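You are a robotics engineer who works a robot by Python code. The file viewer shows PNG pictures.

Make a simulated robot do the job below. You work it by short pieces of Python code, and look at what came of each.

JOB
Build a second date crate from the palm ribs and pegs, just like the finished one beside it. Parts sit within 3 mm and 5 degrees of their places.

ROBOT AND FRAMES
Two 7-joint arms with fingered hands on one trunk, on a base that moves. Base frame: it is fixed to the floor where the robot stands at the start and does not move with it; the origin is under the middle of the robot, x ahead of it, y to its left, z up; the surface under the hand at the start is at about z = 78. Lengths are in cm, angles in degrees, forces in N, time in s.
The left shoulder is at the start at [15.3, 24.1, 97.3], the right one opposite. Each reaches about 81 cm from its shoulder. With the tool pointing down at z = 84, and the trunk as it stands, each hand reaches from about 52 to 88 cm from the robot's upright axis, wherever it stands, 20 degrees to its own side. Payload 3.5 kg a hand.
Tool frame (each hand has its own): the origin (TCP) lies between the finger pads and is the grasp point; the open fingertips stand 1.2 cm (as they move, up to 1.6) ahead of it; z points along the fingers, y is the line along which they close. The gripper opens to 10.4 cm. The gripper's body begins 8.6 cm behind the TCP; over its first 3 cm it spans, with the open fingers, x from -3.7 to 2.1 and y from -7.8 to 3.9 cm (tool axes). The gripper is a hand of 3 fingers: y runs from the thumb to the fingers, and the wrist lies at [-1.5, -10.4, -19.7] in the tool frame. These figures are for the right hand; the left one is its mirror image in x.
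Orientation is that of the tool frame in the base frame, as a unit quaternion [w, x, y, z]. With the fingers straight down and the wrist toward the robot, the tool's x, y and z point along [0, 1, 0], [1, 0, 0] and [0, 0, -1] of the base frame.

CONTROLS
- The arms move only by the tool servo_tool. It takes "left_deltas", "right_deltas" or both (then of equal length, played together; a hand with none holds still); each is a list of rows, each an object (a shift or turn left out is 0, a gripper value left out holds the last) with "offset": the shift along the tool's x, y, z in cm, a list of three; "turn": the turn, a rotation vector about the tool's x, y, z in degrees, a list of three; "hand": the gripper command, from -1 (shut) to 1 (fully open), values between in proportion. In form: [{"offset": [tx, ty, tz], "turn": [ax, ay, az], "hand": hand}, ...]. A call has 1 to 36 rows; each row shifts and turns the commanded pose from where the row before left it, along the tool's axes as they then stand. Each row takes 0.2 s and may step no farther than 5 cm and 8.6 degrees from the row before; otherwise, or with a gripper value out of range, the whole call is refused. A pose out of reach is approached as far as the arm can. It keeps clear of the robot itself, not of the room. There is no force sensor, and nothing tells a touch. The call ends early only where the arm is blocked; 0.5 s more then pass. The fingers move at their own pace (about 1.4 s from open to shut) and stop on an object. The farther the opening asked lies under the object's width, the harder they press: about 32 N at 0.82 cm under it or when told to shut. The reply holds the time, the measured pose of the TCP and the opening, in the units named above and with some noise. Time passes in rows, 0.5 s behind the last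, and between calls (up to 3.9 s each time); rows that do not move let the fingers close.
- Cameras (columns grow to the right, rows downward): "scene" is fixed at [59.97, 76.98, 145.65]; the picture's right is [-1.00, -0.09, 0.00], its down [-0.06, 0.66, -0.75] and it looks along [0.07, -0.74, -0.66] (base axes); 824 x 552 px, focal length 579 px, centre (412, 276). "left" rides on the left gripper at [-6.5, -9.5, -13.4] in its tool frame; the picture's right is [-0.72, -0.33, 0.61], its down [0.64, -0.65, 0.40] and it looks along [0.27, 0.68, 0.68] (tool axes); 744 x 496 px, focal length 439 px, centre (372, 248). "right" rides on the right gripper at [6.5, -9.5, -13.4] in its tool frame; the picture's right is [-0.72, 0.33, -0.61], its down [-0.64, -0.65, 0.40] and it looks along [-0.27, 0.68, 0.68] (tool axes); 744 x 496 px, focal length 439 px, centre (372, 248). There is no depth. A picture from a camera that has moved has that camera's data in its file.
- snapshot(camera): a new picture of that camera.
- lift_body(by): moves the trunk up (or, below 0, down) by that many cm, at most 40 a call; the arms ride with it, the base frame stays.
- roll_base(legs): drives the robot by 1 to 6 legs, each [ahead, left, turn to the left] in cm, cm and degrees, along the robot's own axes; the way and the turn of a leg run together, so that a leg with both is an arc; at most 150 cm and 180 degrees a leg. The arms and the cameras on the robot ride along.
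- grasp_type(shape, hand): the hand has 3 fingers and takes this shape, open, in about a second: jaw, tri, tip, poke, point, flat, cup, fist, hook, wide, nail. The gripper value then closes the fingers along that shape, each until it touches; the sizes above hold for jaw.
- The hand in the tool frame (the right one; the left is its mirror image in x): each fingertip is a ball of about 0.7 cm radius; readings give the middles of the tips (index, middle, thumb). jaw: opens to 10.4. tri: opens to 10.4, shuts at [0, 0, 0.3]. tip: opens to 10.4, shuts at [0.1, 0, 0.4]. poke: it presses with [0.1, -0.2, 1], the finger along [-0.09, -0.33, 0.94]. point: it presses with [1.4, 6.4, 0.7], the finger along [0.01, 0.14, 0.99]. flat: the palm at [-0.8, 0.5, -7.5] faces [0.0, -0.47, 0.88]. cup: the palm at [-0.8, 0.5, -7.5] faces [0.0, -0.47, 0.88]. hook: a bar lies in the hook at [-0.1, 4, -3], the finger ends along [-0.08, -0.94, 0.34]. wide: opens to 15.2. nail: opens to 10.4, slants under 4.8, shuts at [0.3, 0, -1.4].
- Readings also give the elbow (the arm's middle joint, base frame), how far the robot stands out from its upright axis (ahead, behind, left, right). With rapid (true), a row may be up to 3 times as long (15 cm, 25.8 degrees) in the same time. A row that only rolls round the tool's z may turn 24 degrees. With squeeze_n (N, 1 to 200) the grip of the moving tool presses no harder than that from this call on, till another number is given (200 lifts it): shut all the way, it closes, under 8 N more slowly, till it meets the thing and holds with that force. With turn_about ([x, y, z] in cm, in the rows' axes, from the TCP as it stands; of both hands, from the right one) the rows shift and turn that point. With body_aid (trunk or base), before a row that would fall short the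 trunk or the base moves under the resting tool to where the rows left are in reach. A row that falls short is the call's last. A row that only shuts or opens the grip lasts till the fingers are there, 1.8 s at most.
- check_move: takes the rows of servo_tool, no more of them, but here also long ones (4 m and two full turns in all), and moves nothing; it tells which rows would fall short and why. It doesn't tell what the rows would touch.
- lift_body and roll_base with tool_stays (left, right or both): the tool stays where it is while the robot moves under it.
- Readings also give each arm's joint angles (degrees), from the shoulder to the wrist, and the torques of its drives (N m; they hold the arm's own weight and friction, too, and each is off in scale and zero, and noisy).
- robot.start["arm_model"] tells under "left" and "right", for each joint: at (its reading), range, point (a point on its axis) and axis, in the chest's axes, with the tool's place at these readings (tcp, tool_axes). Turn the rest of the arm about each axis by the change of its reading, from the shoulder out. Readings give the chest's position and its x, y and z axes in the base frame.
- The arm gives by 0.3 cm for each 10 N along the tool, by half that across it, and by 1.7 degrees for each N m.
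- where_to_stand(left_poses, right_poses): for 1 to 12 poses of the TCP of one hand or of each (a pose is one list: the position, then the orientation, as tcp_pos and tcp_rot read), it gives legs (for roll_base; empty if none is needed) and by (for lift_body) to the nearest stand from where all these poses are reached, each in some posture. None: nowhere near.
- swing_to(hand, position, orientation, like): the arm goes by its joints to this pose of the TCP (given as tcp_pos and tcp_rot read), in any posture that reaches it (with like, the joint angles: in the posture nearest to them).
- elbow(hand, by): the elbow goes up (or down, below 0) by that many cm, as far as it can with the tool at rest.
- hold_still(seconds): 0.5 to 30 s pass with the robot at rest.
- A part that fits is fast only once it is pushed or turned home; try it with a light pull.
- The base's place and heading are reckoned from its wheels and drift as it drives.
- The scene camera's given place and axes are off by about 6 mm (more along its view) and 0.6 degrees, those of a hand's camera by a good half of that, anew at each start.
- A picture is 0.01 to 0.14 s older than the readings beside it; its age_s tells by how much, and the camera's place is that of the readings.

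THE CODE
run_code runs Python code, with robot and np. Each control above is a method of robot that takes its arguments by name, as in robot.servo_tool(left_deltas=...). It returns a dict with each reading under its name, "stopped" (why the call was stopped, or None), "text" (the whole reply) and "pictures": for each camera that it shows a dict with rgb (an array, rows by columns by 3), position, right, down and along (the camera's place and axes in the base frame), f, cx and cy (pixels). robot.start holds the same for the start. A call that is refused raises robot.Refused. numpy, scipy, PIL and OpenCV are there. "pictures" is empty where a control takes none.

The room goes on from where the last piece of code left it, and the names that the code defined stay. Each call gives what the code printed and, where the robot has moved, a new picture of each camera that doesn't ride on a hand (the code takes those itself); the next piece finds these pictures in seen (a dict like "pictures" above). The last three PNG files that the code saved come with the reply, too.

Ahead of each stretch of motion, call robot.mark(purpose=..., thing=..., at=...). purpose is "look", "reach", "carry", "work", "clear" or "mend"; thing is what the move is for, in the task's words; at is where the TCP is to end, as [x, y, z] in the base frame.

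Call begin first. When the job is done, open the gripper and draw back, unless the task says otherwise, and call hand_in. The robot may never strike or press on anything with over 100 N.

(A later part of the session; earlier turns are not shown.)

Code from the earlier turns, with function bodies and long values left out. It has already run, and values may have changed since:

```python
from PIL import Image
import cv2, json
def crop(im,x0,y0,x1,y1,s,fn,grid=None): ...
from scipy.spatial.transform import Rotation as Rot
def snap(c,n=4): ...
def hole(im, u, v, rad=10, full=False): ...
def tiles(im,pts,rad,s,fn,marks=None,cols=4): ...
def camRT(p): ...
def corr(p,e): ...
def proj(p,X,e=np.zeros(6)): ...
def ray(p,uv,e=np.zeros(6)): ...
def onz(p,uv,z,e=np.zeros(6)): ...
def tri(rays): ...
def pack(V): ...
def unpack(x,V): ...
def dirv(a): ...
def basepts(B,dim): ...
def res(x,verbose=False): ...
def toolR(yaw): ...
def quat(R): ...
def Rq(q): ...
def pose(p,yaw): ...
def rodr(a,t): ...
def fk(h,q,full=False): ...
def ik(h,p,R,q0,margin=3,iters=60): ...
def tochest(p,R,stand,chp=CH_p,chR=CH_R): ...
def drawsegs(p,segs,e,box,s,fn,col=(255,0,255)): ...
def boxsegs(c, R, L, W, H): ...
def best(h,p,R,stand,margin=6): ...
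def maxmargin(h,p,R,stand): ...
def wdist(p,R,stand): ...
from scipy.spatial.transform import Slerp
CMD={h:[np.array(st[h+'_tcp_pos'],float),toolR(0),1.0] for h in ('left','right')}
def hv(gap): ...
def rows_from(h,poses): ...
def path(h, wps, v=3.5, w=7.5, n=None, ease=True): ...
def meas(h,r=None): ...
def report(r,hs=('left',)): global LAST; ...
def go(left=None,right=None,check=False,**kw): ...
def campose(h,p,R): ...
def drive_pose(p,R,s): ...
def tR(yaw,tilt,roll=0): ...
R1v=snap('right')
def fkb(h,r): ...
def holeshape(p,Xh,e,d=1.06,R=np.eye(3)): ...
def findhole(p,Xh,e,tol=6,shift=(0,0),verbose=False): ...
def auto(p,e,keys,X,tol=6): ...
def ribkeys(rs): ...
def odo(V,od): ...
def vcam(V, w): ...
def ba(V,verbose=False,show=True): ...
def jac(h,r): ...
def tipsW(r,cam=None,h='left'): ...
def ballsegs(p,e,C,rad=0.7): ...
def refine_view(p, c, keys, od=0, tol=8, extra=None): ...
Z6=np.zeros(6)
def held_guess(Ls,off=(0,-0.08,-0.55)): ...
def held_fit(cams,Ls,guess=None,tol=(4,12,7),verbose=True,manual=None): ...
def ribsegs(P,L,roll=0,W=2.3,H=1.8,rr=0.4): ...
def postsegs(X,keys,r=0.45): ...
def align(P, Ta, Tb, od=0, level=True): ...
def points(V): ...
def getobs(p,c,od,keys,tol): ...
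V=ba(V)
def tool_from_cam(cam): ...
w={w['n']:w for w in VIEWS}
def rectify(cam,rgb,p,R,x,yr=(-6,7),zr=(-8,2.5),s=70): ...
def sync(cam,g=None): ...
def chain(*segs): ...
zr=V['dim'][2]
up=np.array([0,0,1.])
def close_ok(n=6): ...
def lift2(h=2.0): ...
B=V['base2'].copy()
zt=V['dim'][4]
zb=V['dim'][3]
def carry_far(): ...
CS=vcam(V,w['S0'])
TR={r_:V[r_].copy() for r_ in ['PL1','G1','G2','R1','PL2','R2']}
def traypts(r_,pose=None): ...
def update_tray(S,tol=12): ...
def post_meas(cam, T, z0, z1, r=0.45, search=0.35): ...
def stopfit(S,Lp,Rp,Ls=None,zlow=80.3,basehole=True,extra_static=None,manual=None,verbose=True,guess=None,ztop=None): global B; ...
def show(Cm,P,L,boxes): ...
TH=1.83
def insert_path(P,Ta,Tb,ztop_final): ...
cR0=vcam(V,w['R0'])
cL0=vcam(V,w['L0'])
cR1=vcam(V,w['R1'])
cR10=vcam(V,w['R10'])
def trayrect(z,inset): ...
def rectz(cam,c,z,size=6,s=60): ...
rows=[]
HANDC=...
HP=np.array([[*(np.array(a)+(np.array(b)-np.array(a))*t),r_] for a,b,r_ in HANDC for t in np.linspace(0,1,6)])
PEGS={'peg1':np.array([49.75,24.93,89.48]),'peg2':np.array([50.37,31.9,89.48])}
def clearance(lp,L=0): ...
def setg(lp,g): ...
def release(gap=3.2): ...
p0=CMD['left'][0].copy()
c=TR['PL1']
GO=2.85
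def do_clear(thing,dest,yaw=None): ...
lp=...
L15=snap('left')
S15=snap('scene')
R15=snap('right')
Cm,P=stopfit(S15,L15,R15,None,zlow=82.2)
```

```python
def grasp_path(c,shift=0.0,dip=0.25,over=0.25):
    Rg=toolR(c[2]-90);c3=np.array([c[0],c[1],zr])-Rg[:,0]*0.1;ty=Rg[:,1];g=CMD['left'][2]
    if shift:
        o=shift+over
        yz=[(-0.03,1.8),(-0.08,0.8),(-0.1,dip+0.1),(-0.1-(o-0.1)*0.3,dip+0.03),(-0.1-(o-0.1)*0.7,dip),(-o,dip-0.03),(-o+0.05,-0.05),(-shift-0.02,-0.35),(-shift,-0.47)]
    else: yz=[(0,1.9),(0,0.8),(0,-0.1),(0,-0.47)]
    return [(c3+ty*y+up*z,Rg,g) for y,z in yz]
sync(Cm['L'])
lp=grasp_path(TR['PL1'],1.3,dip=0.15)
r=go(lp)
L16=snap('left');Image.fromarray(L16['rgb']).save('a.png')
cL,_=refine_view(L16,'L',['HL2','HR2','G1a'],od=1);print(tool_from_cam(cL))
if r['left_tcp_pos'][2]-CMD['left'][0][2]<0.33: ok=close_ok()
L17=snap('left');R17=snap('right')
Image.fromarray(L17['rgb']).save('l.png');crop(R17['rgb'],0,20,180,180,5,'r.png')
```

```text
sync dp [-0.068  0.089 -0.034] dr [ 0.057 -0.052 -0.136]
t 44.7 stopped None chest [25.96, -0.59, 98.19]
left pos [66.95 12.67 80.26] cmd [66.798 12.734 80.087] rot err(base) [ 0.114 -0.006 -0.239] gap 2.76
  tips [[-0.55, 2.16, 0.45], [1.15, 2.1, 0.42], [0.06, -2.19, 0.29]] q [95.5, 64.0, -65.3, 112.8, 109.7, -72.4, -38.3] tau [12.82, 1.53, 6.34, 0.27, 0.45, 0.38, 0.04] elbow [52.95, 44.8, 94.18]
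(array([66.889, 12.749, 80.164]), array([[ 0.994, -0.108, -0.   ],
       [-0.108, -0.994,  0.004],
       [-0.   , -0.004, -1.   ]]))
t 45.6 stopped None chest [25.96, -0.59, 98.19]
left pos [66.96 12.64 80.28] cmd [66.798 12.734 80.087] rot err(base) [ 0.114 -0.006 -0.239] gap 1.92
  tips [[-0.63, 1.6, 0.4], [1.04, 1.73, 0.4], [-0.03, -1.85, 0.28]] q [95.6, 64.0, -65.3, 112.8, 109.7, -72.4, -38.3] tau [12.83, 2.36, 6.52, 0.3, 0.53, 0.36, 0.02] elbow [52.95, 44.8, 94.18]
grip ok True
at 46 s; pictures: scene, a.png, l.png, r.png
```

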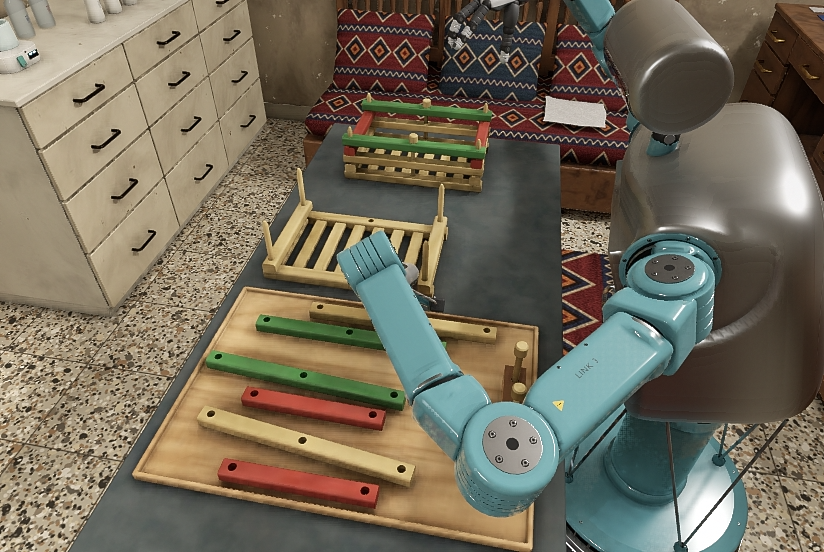

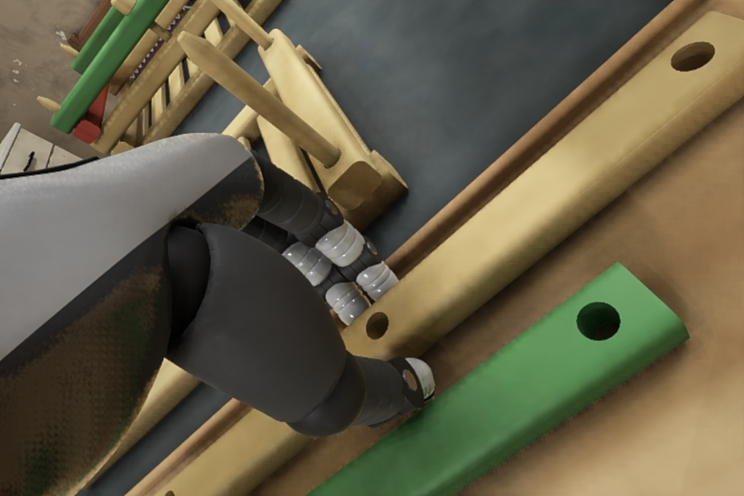

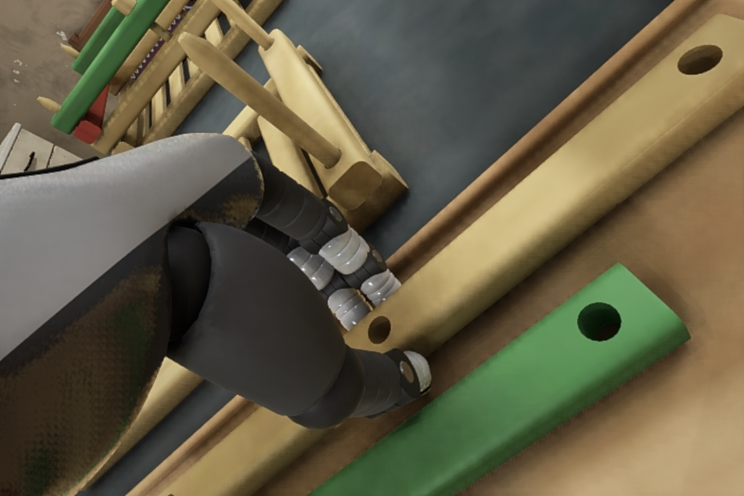

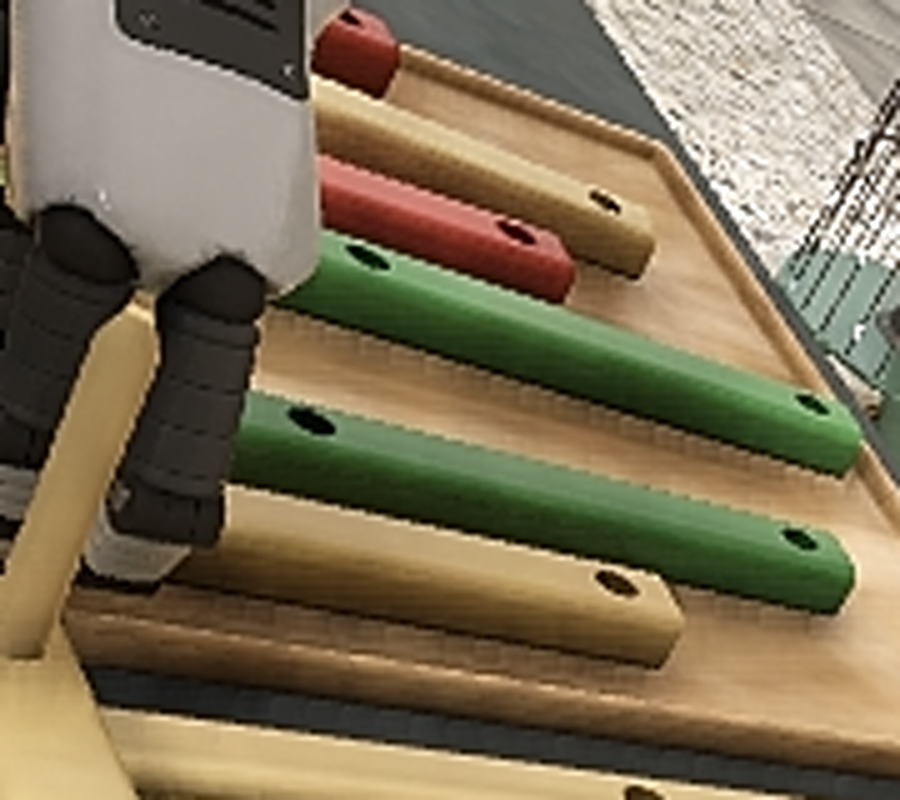

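```python
XB=basepts(B,V['dim']);p0=CMD['left'][0].copy();H_=XB['HR']
robot.mark(purpose='carry',thing='first plain long palm rib',at=[float(H_[0]),float(H_[1]),83.2])
lp=chain(lift2,lambda:path('left',[(p0+[1.0,-0.2,8],None,None),([70.5,7.5,93.3],None,None),([75,-9,93.5],B[2]-90.8,None),([H_[0]-0.1,H_[1],zt+2.3],B[2]-90.8,None)],v=3.2))
clearance(lp,30);print(np.array([a[0] for a in lp]).round(1).tolist())
r=go(lp)
L18=snap('left');S18=snap('scene');R18=snap('right')
update_tray_=TR.pop('PL1');update_tray(S18)
Cm,P=stopfit(S18,L18,R18,27,zlow=82.2)
print(P['a']-P['TRN'],P['b']-P['TRF'])
show(Cm,P,30,{'L':((150,0,744,496),2),'R':((50,170,350,330),4),'S':((280,130,470,250),6)})
```

```text
16 rows; clearance 2.9LN 2.9LN 2.9LN 3.0LN 3.1LN 3.8LN 3.6LN 2.3LN 2.0LN 2.0LN 3.3LN 5.7LN 4.5RF 2.3RF 1.1RF 0.8RN
[[66.8, 12.7, 80.8], [66.8, 12.7, 82.1], [66.9, 12.7, 83.5], [67.3, 12.6, 86.2], [68.0, 12.4, 88.7], [69.0, 10.9, 91.2], [70.1, 8.5, 93.0], [71.0, 6.2, 93.3], [71.9, 3.6, 93.4], [72.7, 0.8, 93.4], [73.4, -2.1, 93.5], [74.2, -5.1, 93.5], [74.8, -8.0, 93.5], [75.3, -10.8, 93.2], [75.7, -12.7, 92.5], [75.8, -13.5, 92.3]]
t 49.3 stopped None chest [25.98, -0.59, 98.14]
left pos [ 75.91 -13.62  92.27] cmd [ 75.808 -13.523  92.251] rot err(base) [ 0.337 -0.132 -0.029] gap 1.86
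  tips [[-0.63, 1.6, 0.4], [1.04, 1.73, 0.4], [-0.15, -1.82, 0.33]] q [119.1, 6.5, -69.7, 52.2, 104.5, -81.4, -35.6] tau [22.21, 0.02, 5.82, 0.41, 0.58, 0.31, -0.02] elbow [62.13, 16.88, 102.24]
moved G1 [ 0.021  0.276 -1.516] 3
   S HL [347.588 277.429] [ 0.092 -0.093]
   S HR [371.104 220.637] [-0.073  0.093]
   S a [442.408 170.739] [ 0.018 -0.05 ]
   S b [296.82  157.527] [-0.139 -0.18 ]
   L HR [510.515 387.954] [-0.173 -0.023]
   L a [699.482  54.956] [-0.205  0.003]
   L m [379.257 329.389] [0.242 0.077]
   R HL [129.129 180.224] [ 0.042 -0.034]
   R HR [186.447 282.54 ] [0.064 0.036]
   R a [108.324 187.767] [-0.127 -0.095]
   R m [243.293 203.188] [-0.05  -0.002]
   R b [323.023 212.291] [0.01  0.062]
   posts {'S LF': [-0.0, -0.01], 'S LN': [-0.0], 'S RF': [0.01, 0.01, -0.0], 'L RN': [0.0, 0.03, 0.03], 'R LF': [-0.02], 'R LN': [-0.02], 'R RF': [0.01, -0.01, -0.02], 'R RN': [0.1, 0.02, -0.01]}
   static 7
nL [-0.131  0.088 -0.091  0.035  0.064 -0.037] nR [-0.026  0.045  0.049 -0.01   0.011  0.041]
base [76.663 -5.075 -5.107] d [-0.005 -0.019  0.023] sd [0.014 0.022 0.052]
held [ 75.946 -13.474  92.58   -4.909  -0.888] sd [0.017 0.024 0.019 0.072 0.071]
[0.038 0.021 2.838] [0.042 0.114 2.419]
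at 49 s; pictures: scene, a.png, b.png, c.png
```

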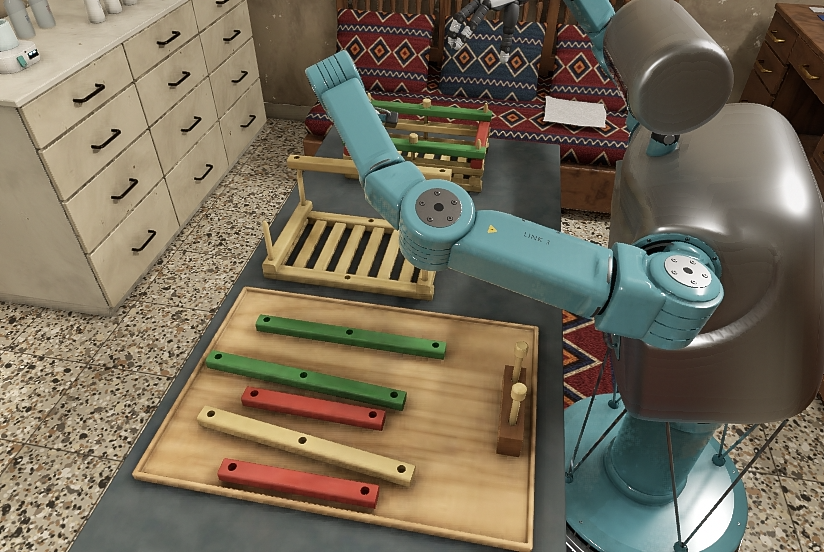

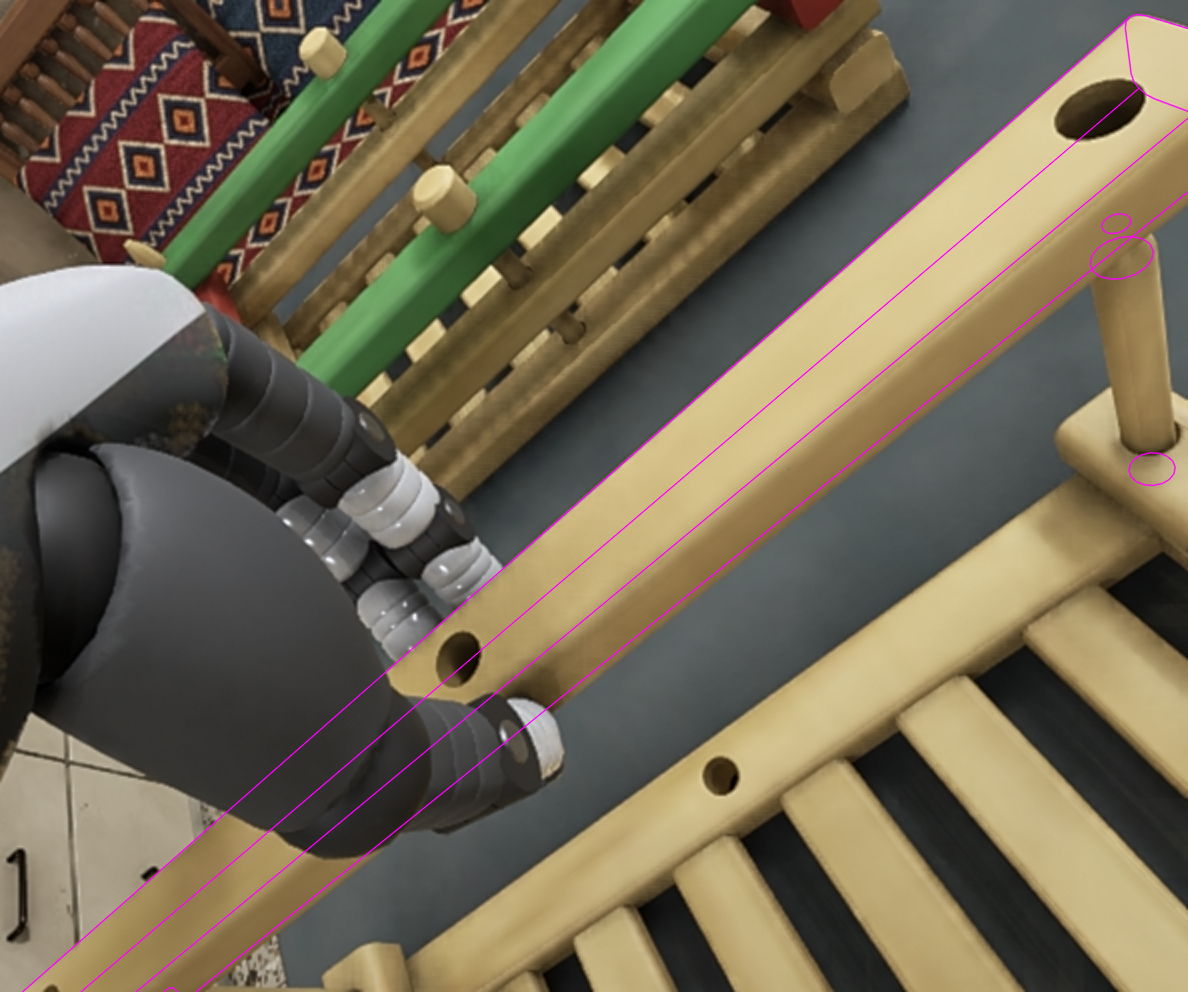

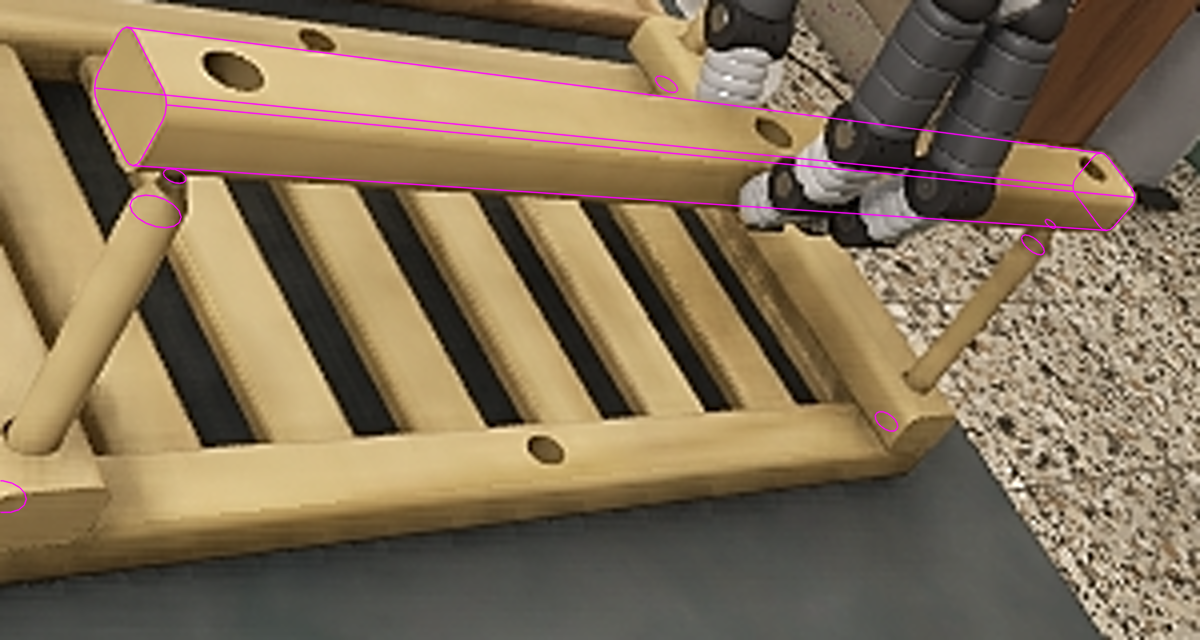

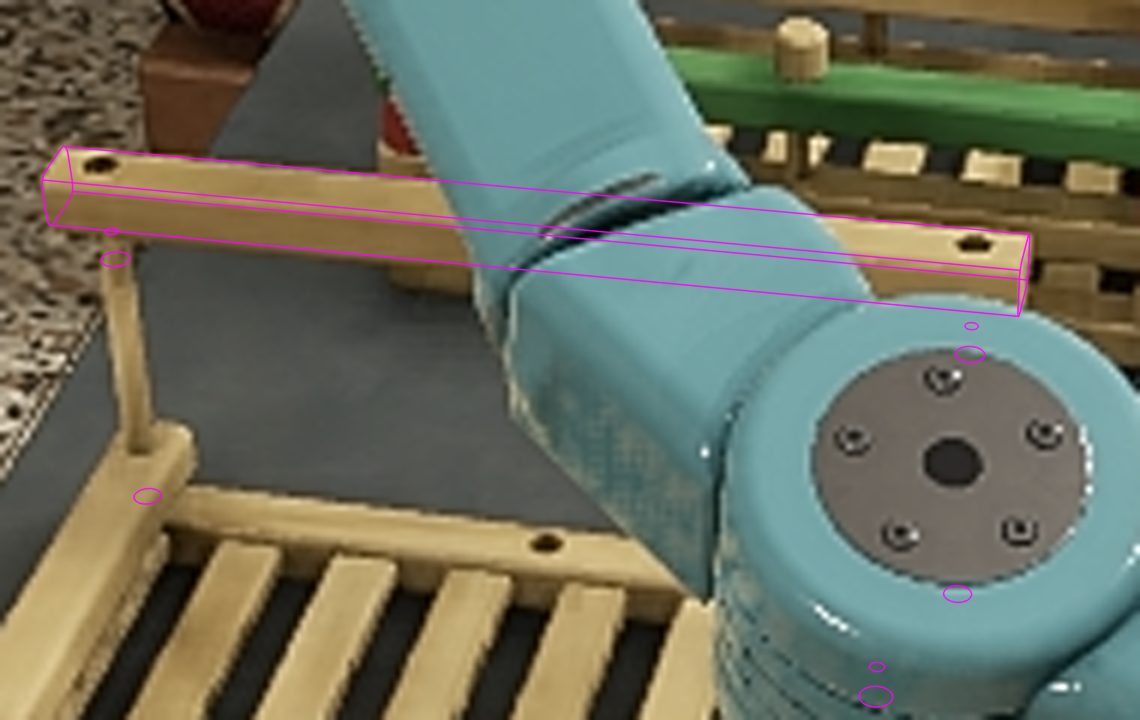

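```python
sync(Cm['L'])
off=np.array([0,-0.03,0])
lp=insert_path(P,P['TRN']+off,P['TRF']+off,zb+2*TH-0.03)
r=go(lp)
L19=snap('left');S19=snap('scene');R19=snap('right')
Image.fromarray(L19['rgb']).save('l.png');crop(R19['rgb'],0,130,350,330,4,'r.png')
```

```text
sync dp [ 0.074 -0.012 -0.063] dr [ 0.417 -0.123  0.077]
corr [-0.034 -0.098 -0.001] [-0.079 -0.885 -0.198]
t 51.7 stopped None chest [25.91, -0.58, 98.22]
left pos [ 75.79 -13.74  83.49] cmd [ 75.848 -13.633  83.195] rot err(base) [-0.602  0.334  0.085] gap 1.86
  tips [[-0.63, 1.6, 0.4], [1.04, 1.73, 0.4], [-0.15, -1.82, 0.33]] q [109.4, 10.8, -72.8, 62.1, 100.2, -72.3, -35.1] tau [17.0, 0.08, 4.28, 1.02, 0.16, 0.12, -0.03] elbow [62.78, 19.22, 96.97]
at 52 s; pictures: scene, l.png, r.png
```

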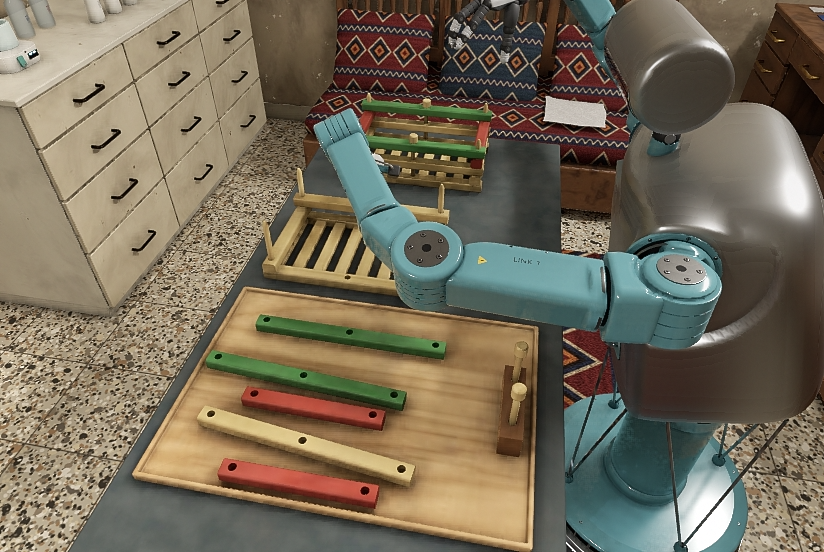

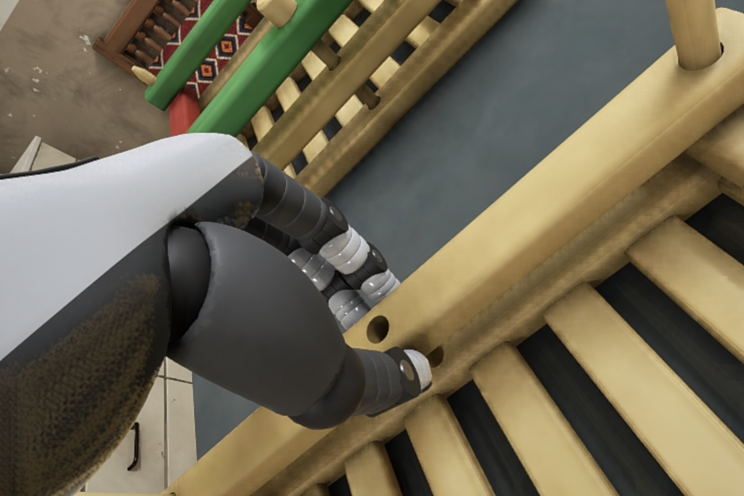

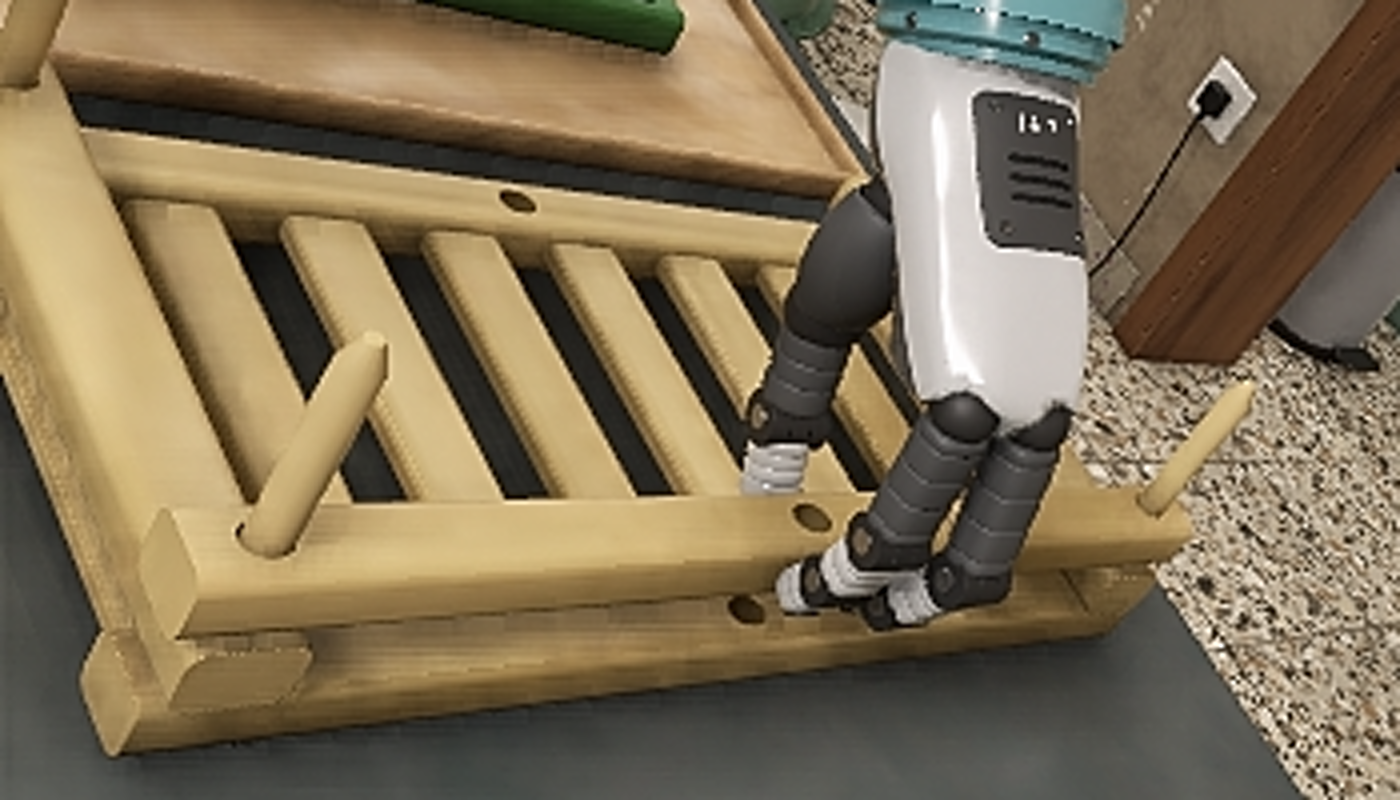

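```python
p0=CMD['left'][0].copy()
do_clear('first plain long palm rib',p0+[0,2.0,7.5])
S20=snap('scene');R20=snap('right')
c=TR['PL2']
robot.mark(purpose='reach',thing='second plain long palm rib',at=[float(c[0]),float(c[1]),80.1])
lp=setg(path('left',[([76.5,4,91.5],None,None),([77.2,29,88.5],c[2]-88,None),([c[0]-0.1,c[1],83.3],c[2]-90,None)],v=4.3,w=8),hv(GO))
clearance(lp);print(np.array([a[0] for a in lp]).round(1).tolist());r=go(lp)
L21=snap('left');S21=snap('scene');R21=snap('right')
Image.fromarray(L21['rgb']).save('l.png');Image.fromarray(R21['rgb']).save('r.png')
Cm,P=stopfit(S21,L21,R21,None,zlow={'LF':82.2,'LN':82.2,'RF':84.2,'RN':84.2});print(tool_from_cam(Cm['L']))
Hm=np.r_[P['HR'][:2],zb+3.7]
hs=[(c_,findhole(Cm[c_],Hm,Z6,4)) for c_ in 'SR'];print(hs)
print(tri([ray(Cm[c_],h) for c_,h in hs if h is not None])-P['HR'])
```

```text
6 rows; clearance 9.2LN 9.4LN 10.4LN 11.4RF 11.4RN 11.4RN
t 54.4 stopped None chest [25.93, -0.56, 98.26]
left pos [ 75.84 -11.69  90.69] cmd [ 75.848 -11.633  90.695] rot err(base) [-0.488  0.328  0.086] gap 3.46
  tips [[-0.62, 2.42, 0.44], [1.06, 2.42, 0.37], [0.05, -2.64, 0.25]] q [116.3, 12.0, -70.0, 60.4, 104.0, -79.4, -34.2] tau [21.73, 0.54, 6.01, 0.69, 0.54, 0.28, 0.04] elbow [62.91, 19.69, 100.73]
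14 rows; clearance 11.3RN 11.3RN 12.0LN 11.5LN 10.6LN 10.5LN 11.1LN 12.6LN 15.0LN 17.8LN 20.8LN 23.5peg2 23.3peg2 23.3peg2
[[75.9, -9.8, 90.9], [76.1, -6.2, 91.2], [76.3, -2.2, 91.4], [76.4, 1.8, 91.5], [76.6, 5.9, 91.5], [76.7, 10.0, 91.3], [76.9, 14.1, 91.0], [77.0, 18.3, 90.5], [77.1, 22.3, 89.9], [77.2, 26.1, 89.2], [77.2, 29.8, 88.3], [77.2, 33.1, 86.2], [77.2, 35.3, 84.2], [77.2, 36.3, 83.3]]
t 57.7 stopped None chest [25.86, -0.47, 98.41]
left pos [77.5  36.1  82.99] cmd [77.212 36.254 83.3  ] rot err(base) [-0.57   0.058 -0.36 ] gap 2.75
  tips [[-0.62, 2.05, 0.4], [1.0, 2.1, 0.43], [-0.02, -2.18, 0.31]] q [103.2, 62.8, -62.5, 55.5, 114.1, -107.1, -89.2] tau [15.07, 1.16, 5.02, 1.25, 0.62, 0.01, 0.04] elbow [53.75, 44.28, 96.78]
   S HL [347.655 277.415] [-0.018 -0.06 ]
   R HL [129.298 180.073] [-0.036 -0.158]
   posts {'S LF': [-0.0, -0.02], 'S LN': [-0.0, 0.05, 0.01], 'S RF': [-0.01, 0.01], 'L RF': [-0.01, 0.0], 'R LF': [-0.06, 0.05, 0.02], 'R LN': [0.01], 'R RF': [0.07, 0.01], 'R RN': [0.01, -0.02]}
   static 13
nL [ 0.085  0.125  0.045 -0.029 -0.033  0.054] nR [ 0.067  0.085  0.127  0.051  0.007 -0.003]
base [76.664 -5.069 -5.141] d [ 0.002  0.006 -0.034] sd [0.016 0.027 0.062]
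(array([77.279, 36.219, 82.973]), array([[ 0.979, -0.206,  0.   ],
       [-0.206, -0.979, -0.009],
       [ 0.002,  0.009, -1.   ]]))
[('S', array([370.55 , 203.539])), ('R', array([203.137, 259.317]))]
[-0.038 -0.06   3.984]
at 58 s; pictures: scene, l.png, r.png
```

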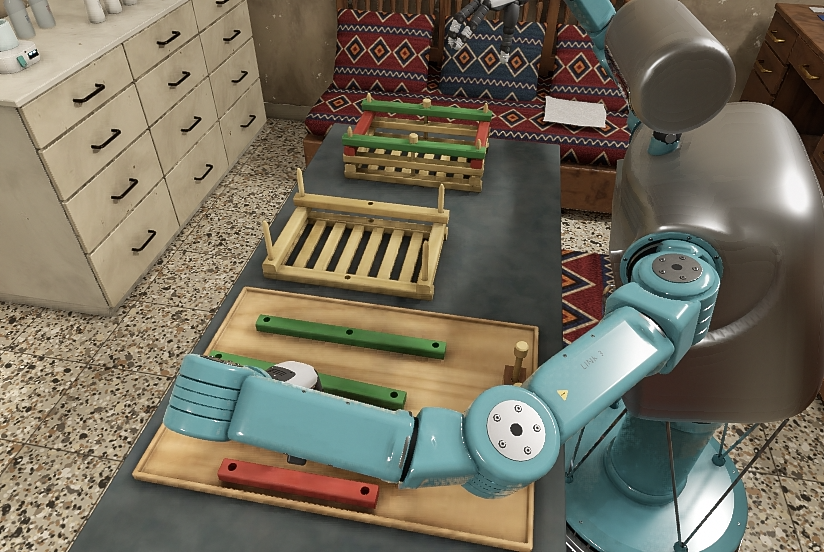

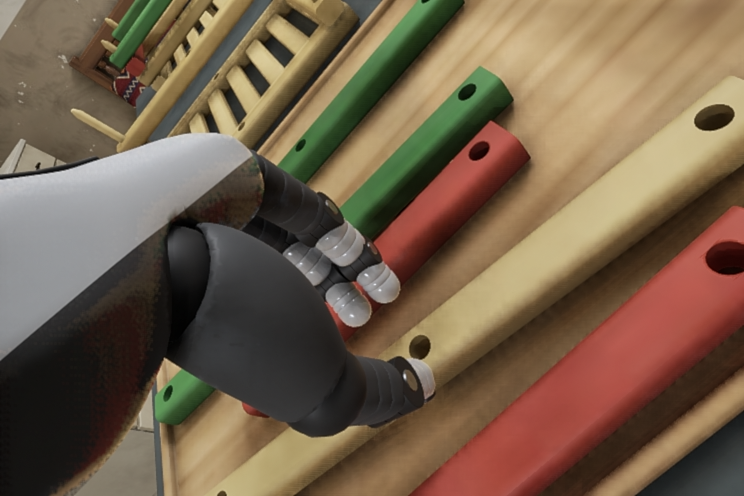

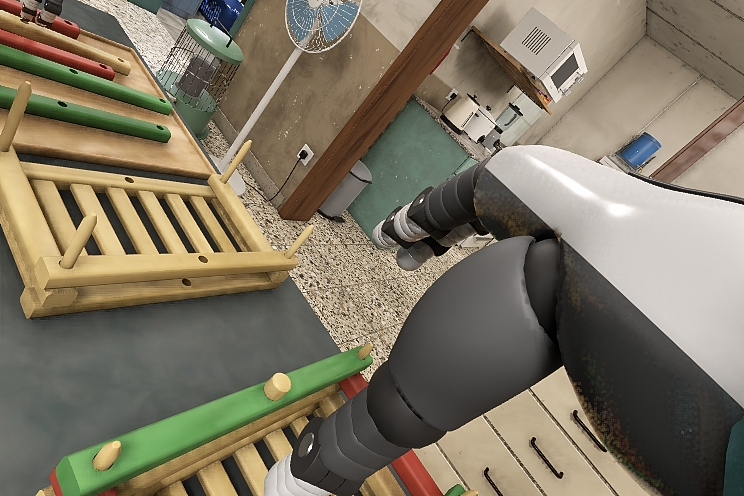

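```python
TH=2.0
sync(Cm['L'])
lp=grasp_path(TR['PL2'],0.45,dip=0.15,over=0.1)
lp=[lp[i] for i in (0,1,2,4,6,8)]
lp[-1]=(lp[-1][0]-[0,0,0.05],lp[-1][1],lp[-1][2])
r=go(lp)
ok=False
if r['left_tcp_pos'][2]-CMD['left'][0][2]<0.33: ok=close_ok()
L22=snap('left');Image.fromarray(L22['rgb']).save('l.png')
XB=basepts(B,V['dim']);p0=CMD['left'][0].copy();H_=XB['HL']
lp=chain(lift2,lambda:path('left',[(p0+[0,-2.5,5.5],None,None),([77.3,20,91.5],-97.5,None),([77.3,8,93.4],B[2]-90.8,None),([H_[0]-0.1,H_[1],zt+2.4],B[2]-90.8,None)],v=3.3))
clearance(lp,30);print(np.array([a[0] for a in lp]).round(1).tolist());go(lp,check=True)
```

```text
sync dp [ 0.067 -0.035 -0.327] dr [-0.517 -0.017 -0.187]
t 59.3 stopped None chest [25.86, -0.46, 98.41]
left pos [77.37 36.7  80.03] cmd [77.305 36.715 80.037] rot err(base) [0.012 0.114 0.221] gap 2.76
  tips [[-0.62, 2.05, 0.4], [1.0, 2.1, 0.43], [-0.02, -2.18, 0.31]] q [99.0, 63.6, -62.5, 56.0, 113.9, -103.9, -91.4] tau [15.23, 2.11, 5.25, 0.6, 0.67, -0.06, 0.0] elbow [53.47, 44.86, 95.56]
t 61.0 stopped None chest [25.86, -0.46, 98.41]
left pos [77.48 36.46 80.17] cmd [77.305 36.715 80.037] rot err(base) [0.012 0.114 0.221] gap 2.07
  tips [[-0.59, 1.67, 0.37], [1.05, 1.79, 0.38], [0.0, -1.72, 0.3]] q [99.0, 63.8, -62.4, 56.4, 113.9, -104.0, -91.2] tau [14.22, 2.93, 5.59, 1.15, 0.89, 0.04, 0.04] elbow [53.47, 44.86, 95.56]
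grip ok True
16 rows; clearance 13.0peg2 13.0peg2 12.6peg2 12.0peg2 11.3peg2 10.9peg2 11.0peg2 11.5peg2 11.5peg1 11.9peg1 9.8LF 7.1LF 4.6LF 2.4LF 1.3LF 1.0LN
[[77.3, 36.7, 80.7], [77.3, 36.7, 82.0], [77.3, 36.0, 83.3], [77.3, 34.4, 85.4], [77.3, 32.2, 86.9], [77.3, 29.6, 88.3], [77.3, 26.8, 89.5], [77.3, 23.8, 90.5], [77.3, 20.9, 91.3], [77.3, 18.0, 92.0], [77.3, 15.1, 92.6], [77.3, 12.1, 93.1], [77.3, 9.2, 93.4], [77.3, 6.3, 93.2], [77.3, 4.3, 92.6], [77.3, 3.4, 92.4]]
every row is in reach
left fingertips at the last pose, as now bent (base frame): [[76.7, 1.6, 91.9], [78.4, 1.3, 91.9], [77.6, 5.0, 92.0]]
at 61 s; pictures: scene, l.png
```

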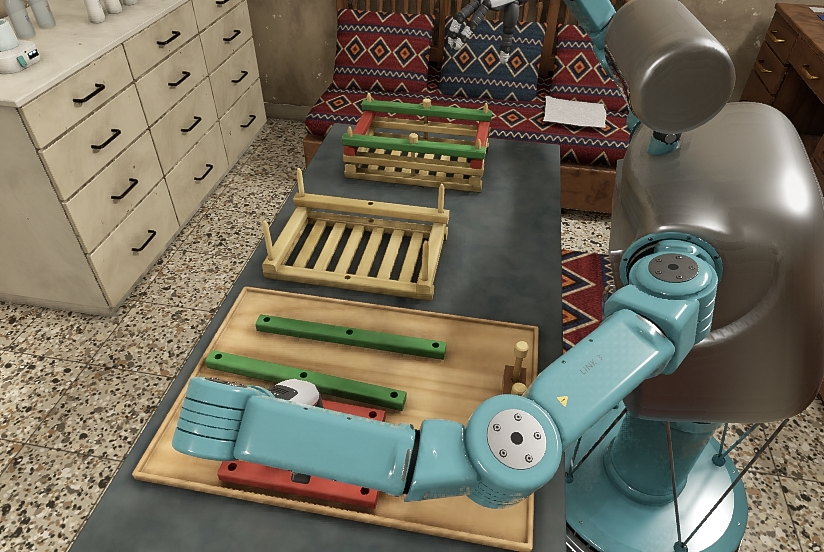

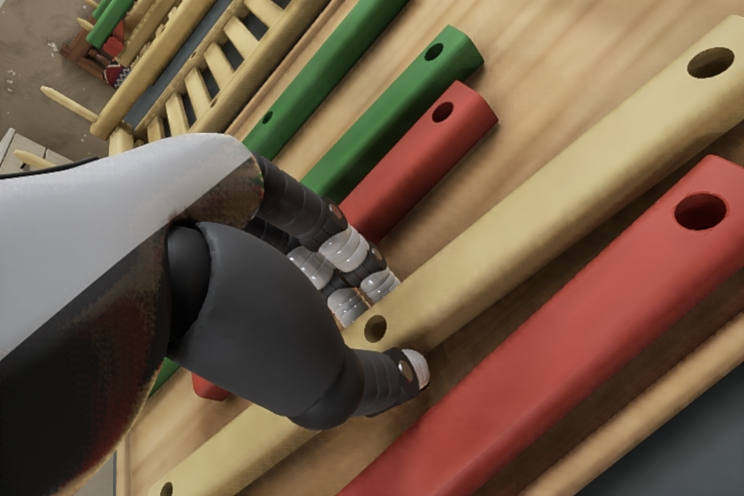

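```python
robot.mark(purpose='carry',thing='second plain long palm rib',at=[float(H_[0]),float(H_[1]),83.5])
r=go(lp)
L23=snap('left');S23=snap('scene');R23=snap('right')
TR.pop('PL2');update_tray(S23)
Cm,P=stopfit(S23,L23,R23,27,zlow={'LF':82.2,'LN':82.2,'RF':84.2,'RN':84.2},basehole={'HR':zb+4.0})
print(P['a']-P['TLN'],P['b']-P['TLF'])
_rs=ribsegs
ribsegs=lambda P,L,roll=0,W=2.3,H=2.0,rr=0.45:_rs(P,L,roll,W,H,rr)
show(Cm,P,30,{'L':((150,0,744,496),2),'R':((0,30,300,230),4),'S':((240,170,470,300),5)})
```

```text
t 64.7 stopped None chest [25.82, -0.45, 98.49]
left pos [77.52  3.22 92.34] cmd [77.326  3.397 92.351] rot err(base) [0.132 0.337 0.096] gap 1.93
  tips [[-0.62, 1.7, 0.51], [1.08, 1.76, 0.34], [-0.08, -1.84, 0.22]] q [114.2, 32.7, -64.7, 71.5, 108.9, -88.8, -40.2] tau [19.52, 0.4, 6.36, 0.77, 0.65, 0.4, 0.02] elbow [61.81, 30.84, 100.02]
   S HR [370.538 203.544] [-0.305  0.061]
   S a [426.161 227.303] [ 0.016 -0.03 ]
   S b [260.787 205.986] [-0.003 -0.132]
   L HL [510.849 389.778] [-0.095 -0.04 ]
   L HR [370.943 191.227] [-0.338  0.731]
   L a [695.386  63.774] [-0.002  0.049]
   L m [376.397 327.551] [ 0.094 -0.002]
   R HL [129.244 180.08 ] [-0.033 -0.145]
   R HR [203.032 259.343] [-0.028 -0.47 ]
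   R a [38.953 60.463] [ 0.059 -0.016]
   R b [261.576 123.878] [-0.118  0.014]
   posts {'S LF': [0.05, -0.01, 0.01], 'S LN': [0.06, 0.0], 'S RN': [0.02], 'L LN': [0.02], 'R LF': [-0.03, 0.06], 'R LN': [-0.0], 'R RF': [0.1, 0.02], 'R RN': [0.05, -0.04]}
   static 4
nL [ 0.066  0.047 -0.131  0.005 -0.069  0.014] nR [0.11  0.061 0.124 0.048 0.018 0.021]
base [76.675 -5.072 -5.145] d [ 0.011 -0.003 -0.004] sd [0.018 0.026 0.075]
held [77.509  3.354 92.79  -4.574  1.017] sd [0.015 0.023 0.019 0.08  0.073]
[ 0.062 -0.175  2.6  ] [0.08  0.093 3.079]
at 65 s; pictures: scene, a.png, b.png, c.png
```

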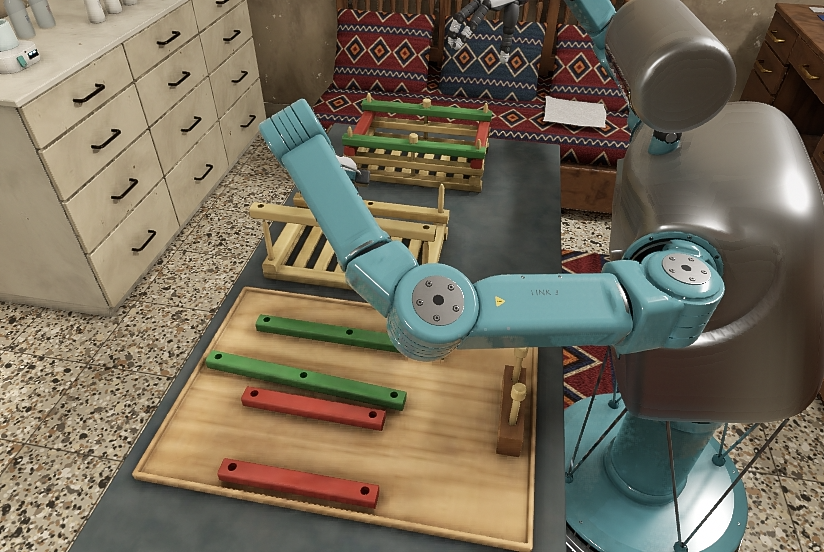

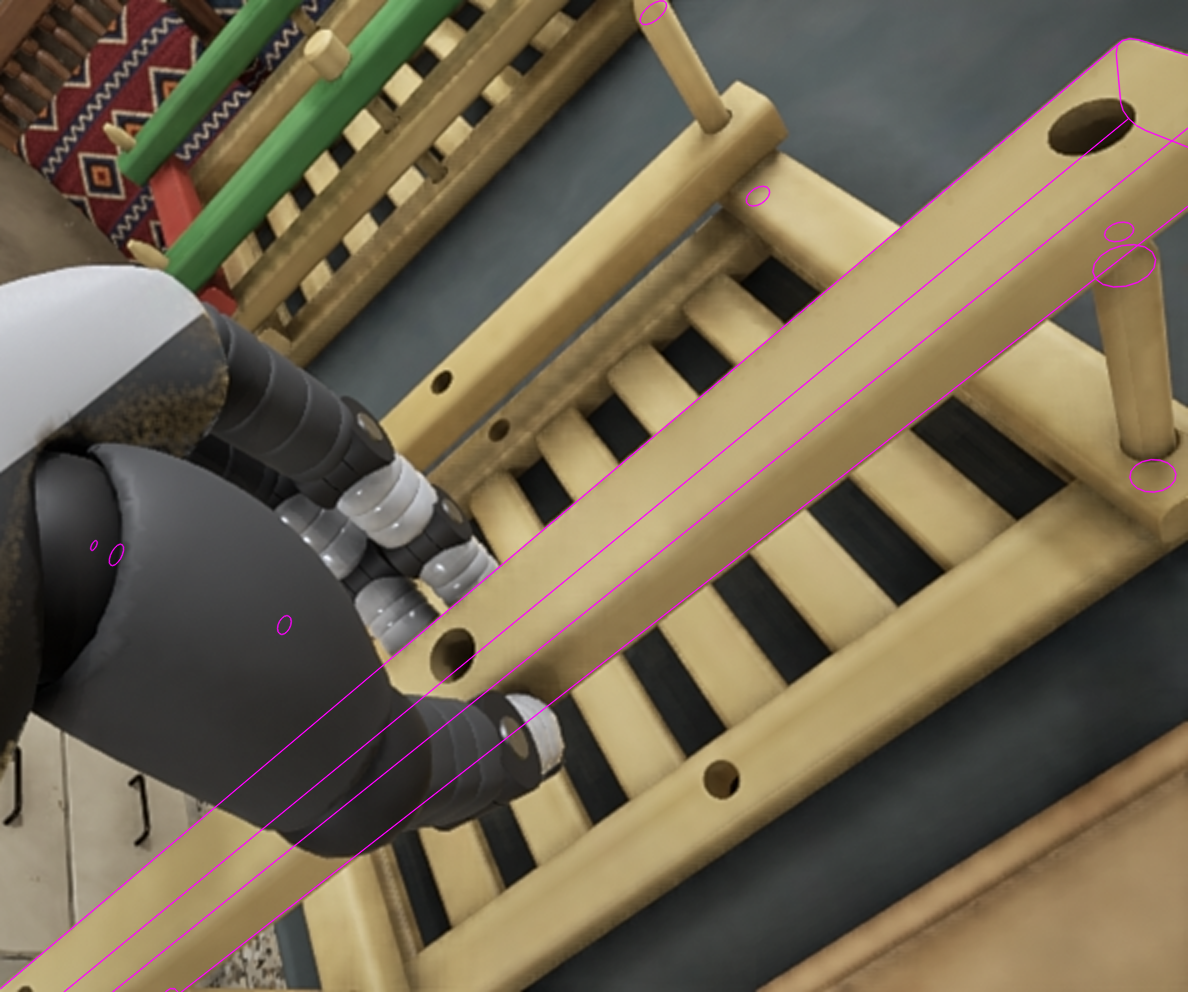

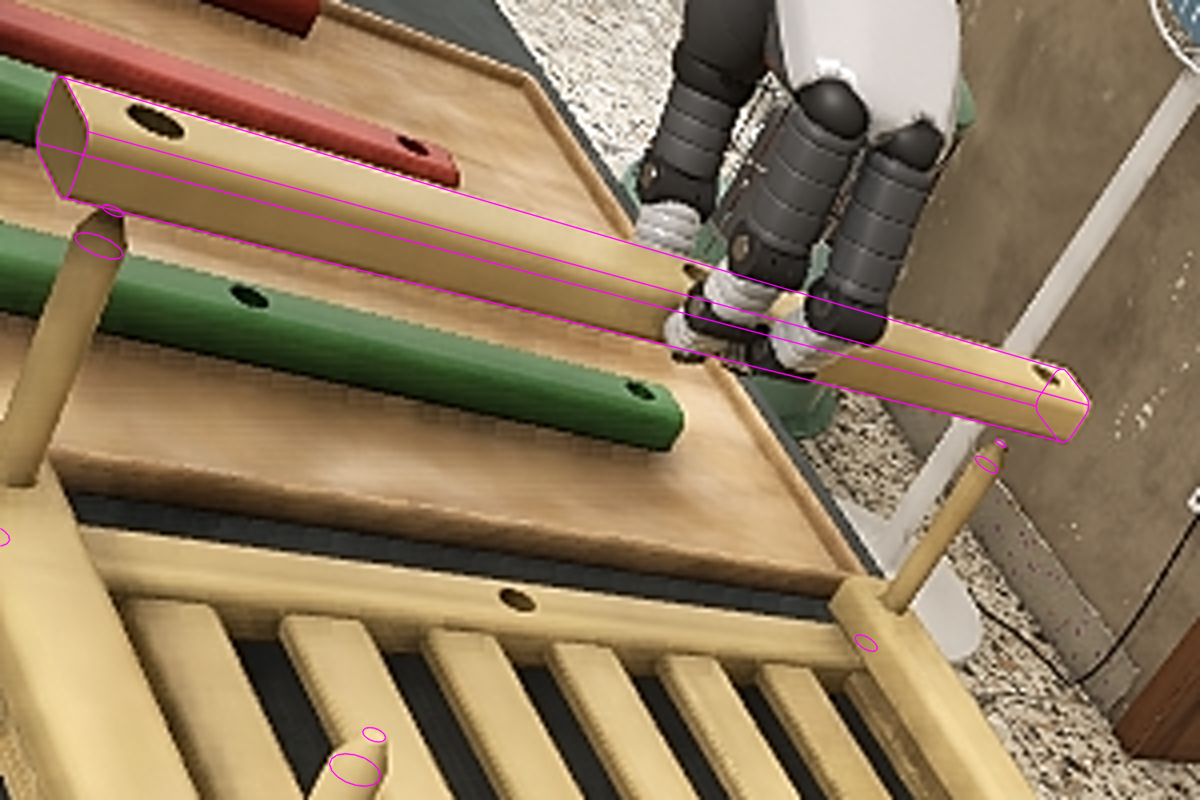

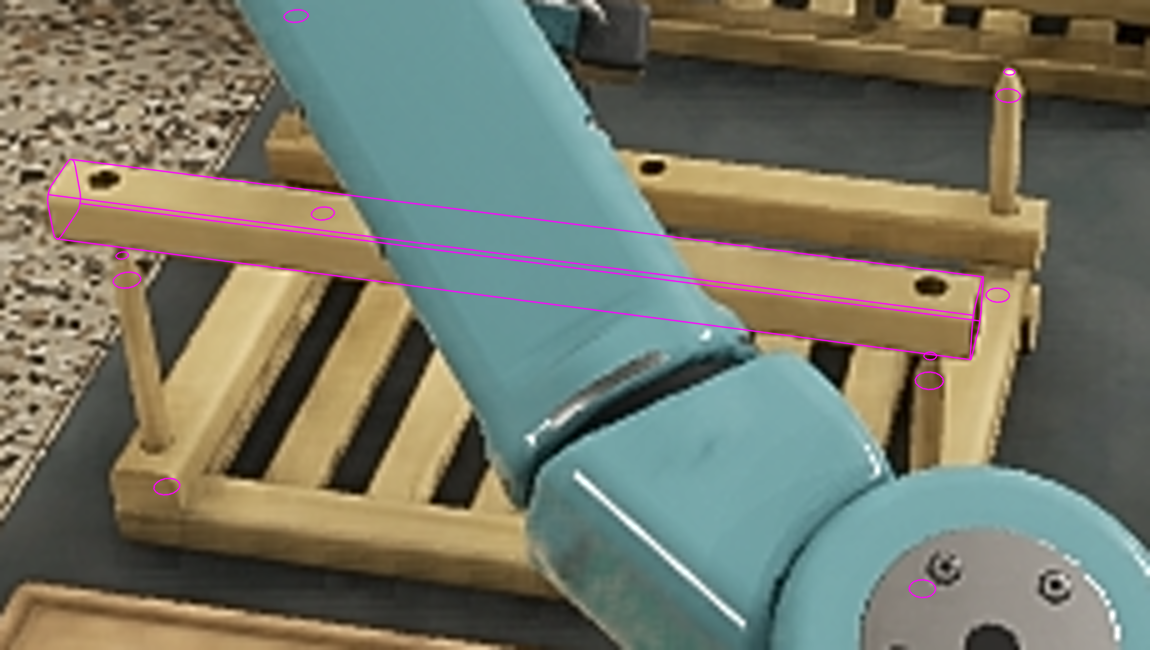

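```python
sync(Cm['L'])
lp=insert_path(P,P['TLN'],P['TLF'],zb+2*TH-0.08)
r=go(lp)
L24=snap('left');S24=snap('scene');R24=snap('right')
Image.fromarray(L24['rgb']).save('l.png');crop(R24['rgb'],0,60,350,330,4,'r.png')
```

```text
sync dp [ 0.089 -0.016 -0.051] dr [0.28  0.203 0.14 ]
corr [-0.079  0.043  0.002] [ 0.091  1.013 -0.571]
t 67.2 stopped None chest [25.92, -0.5, 98.2]
left pos [77.4   3.18 83.52] cmd [77.336  3.424 83.389] rot err(base) [-0.315 -0.068 -0.046] gap 1.91
  tips [[-0.62, 1.7, 0.51], [1.06, 1.8, 0.35], [-0.08, -1.84, 0.22]] q [104.9, 36.1, -67.2, 77.5, 106.7, -80.8, -43.2] tau [19.51, 1.01, 6.47, 0.94, 0.57, 0.27, 0.0] elbow [61.43, 32.44, 95.47]
at 67 s; pictures: scene, l.png, r.png
```

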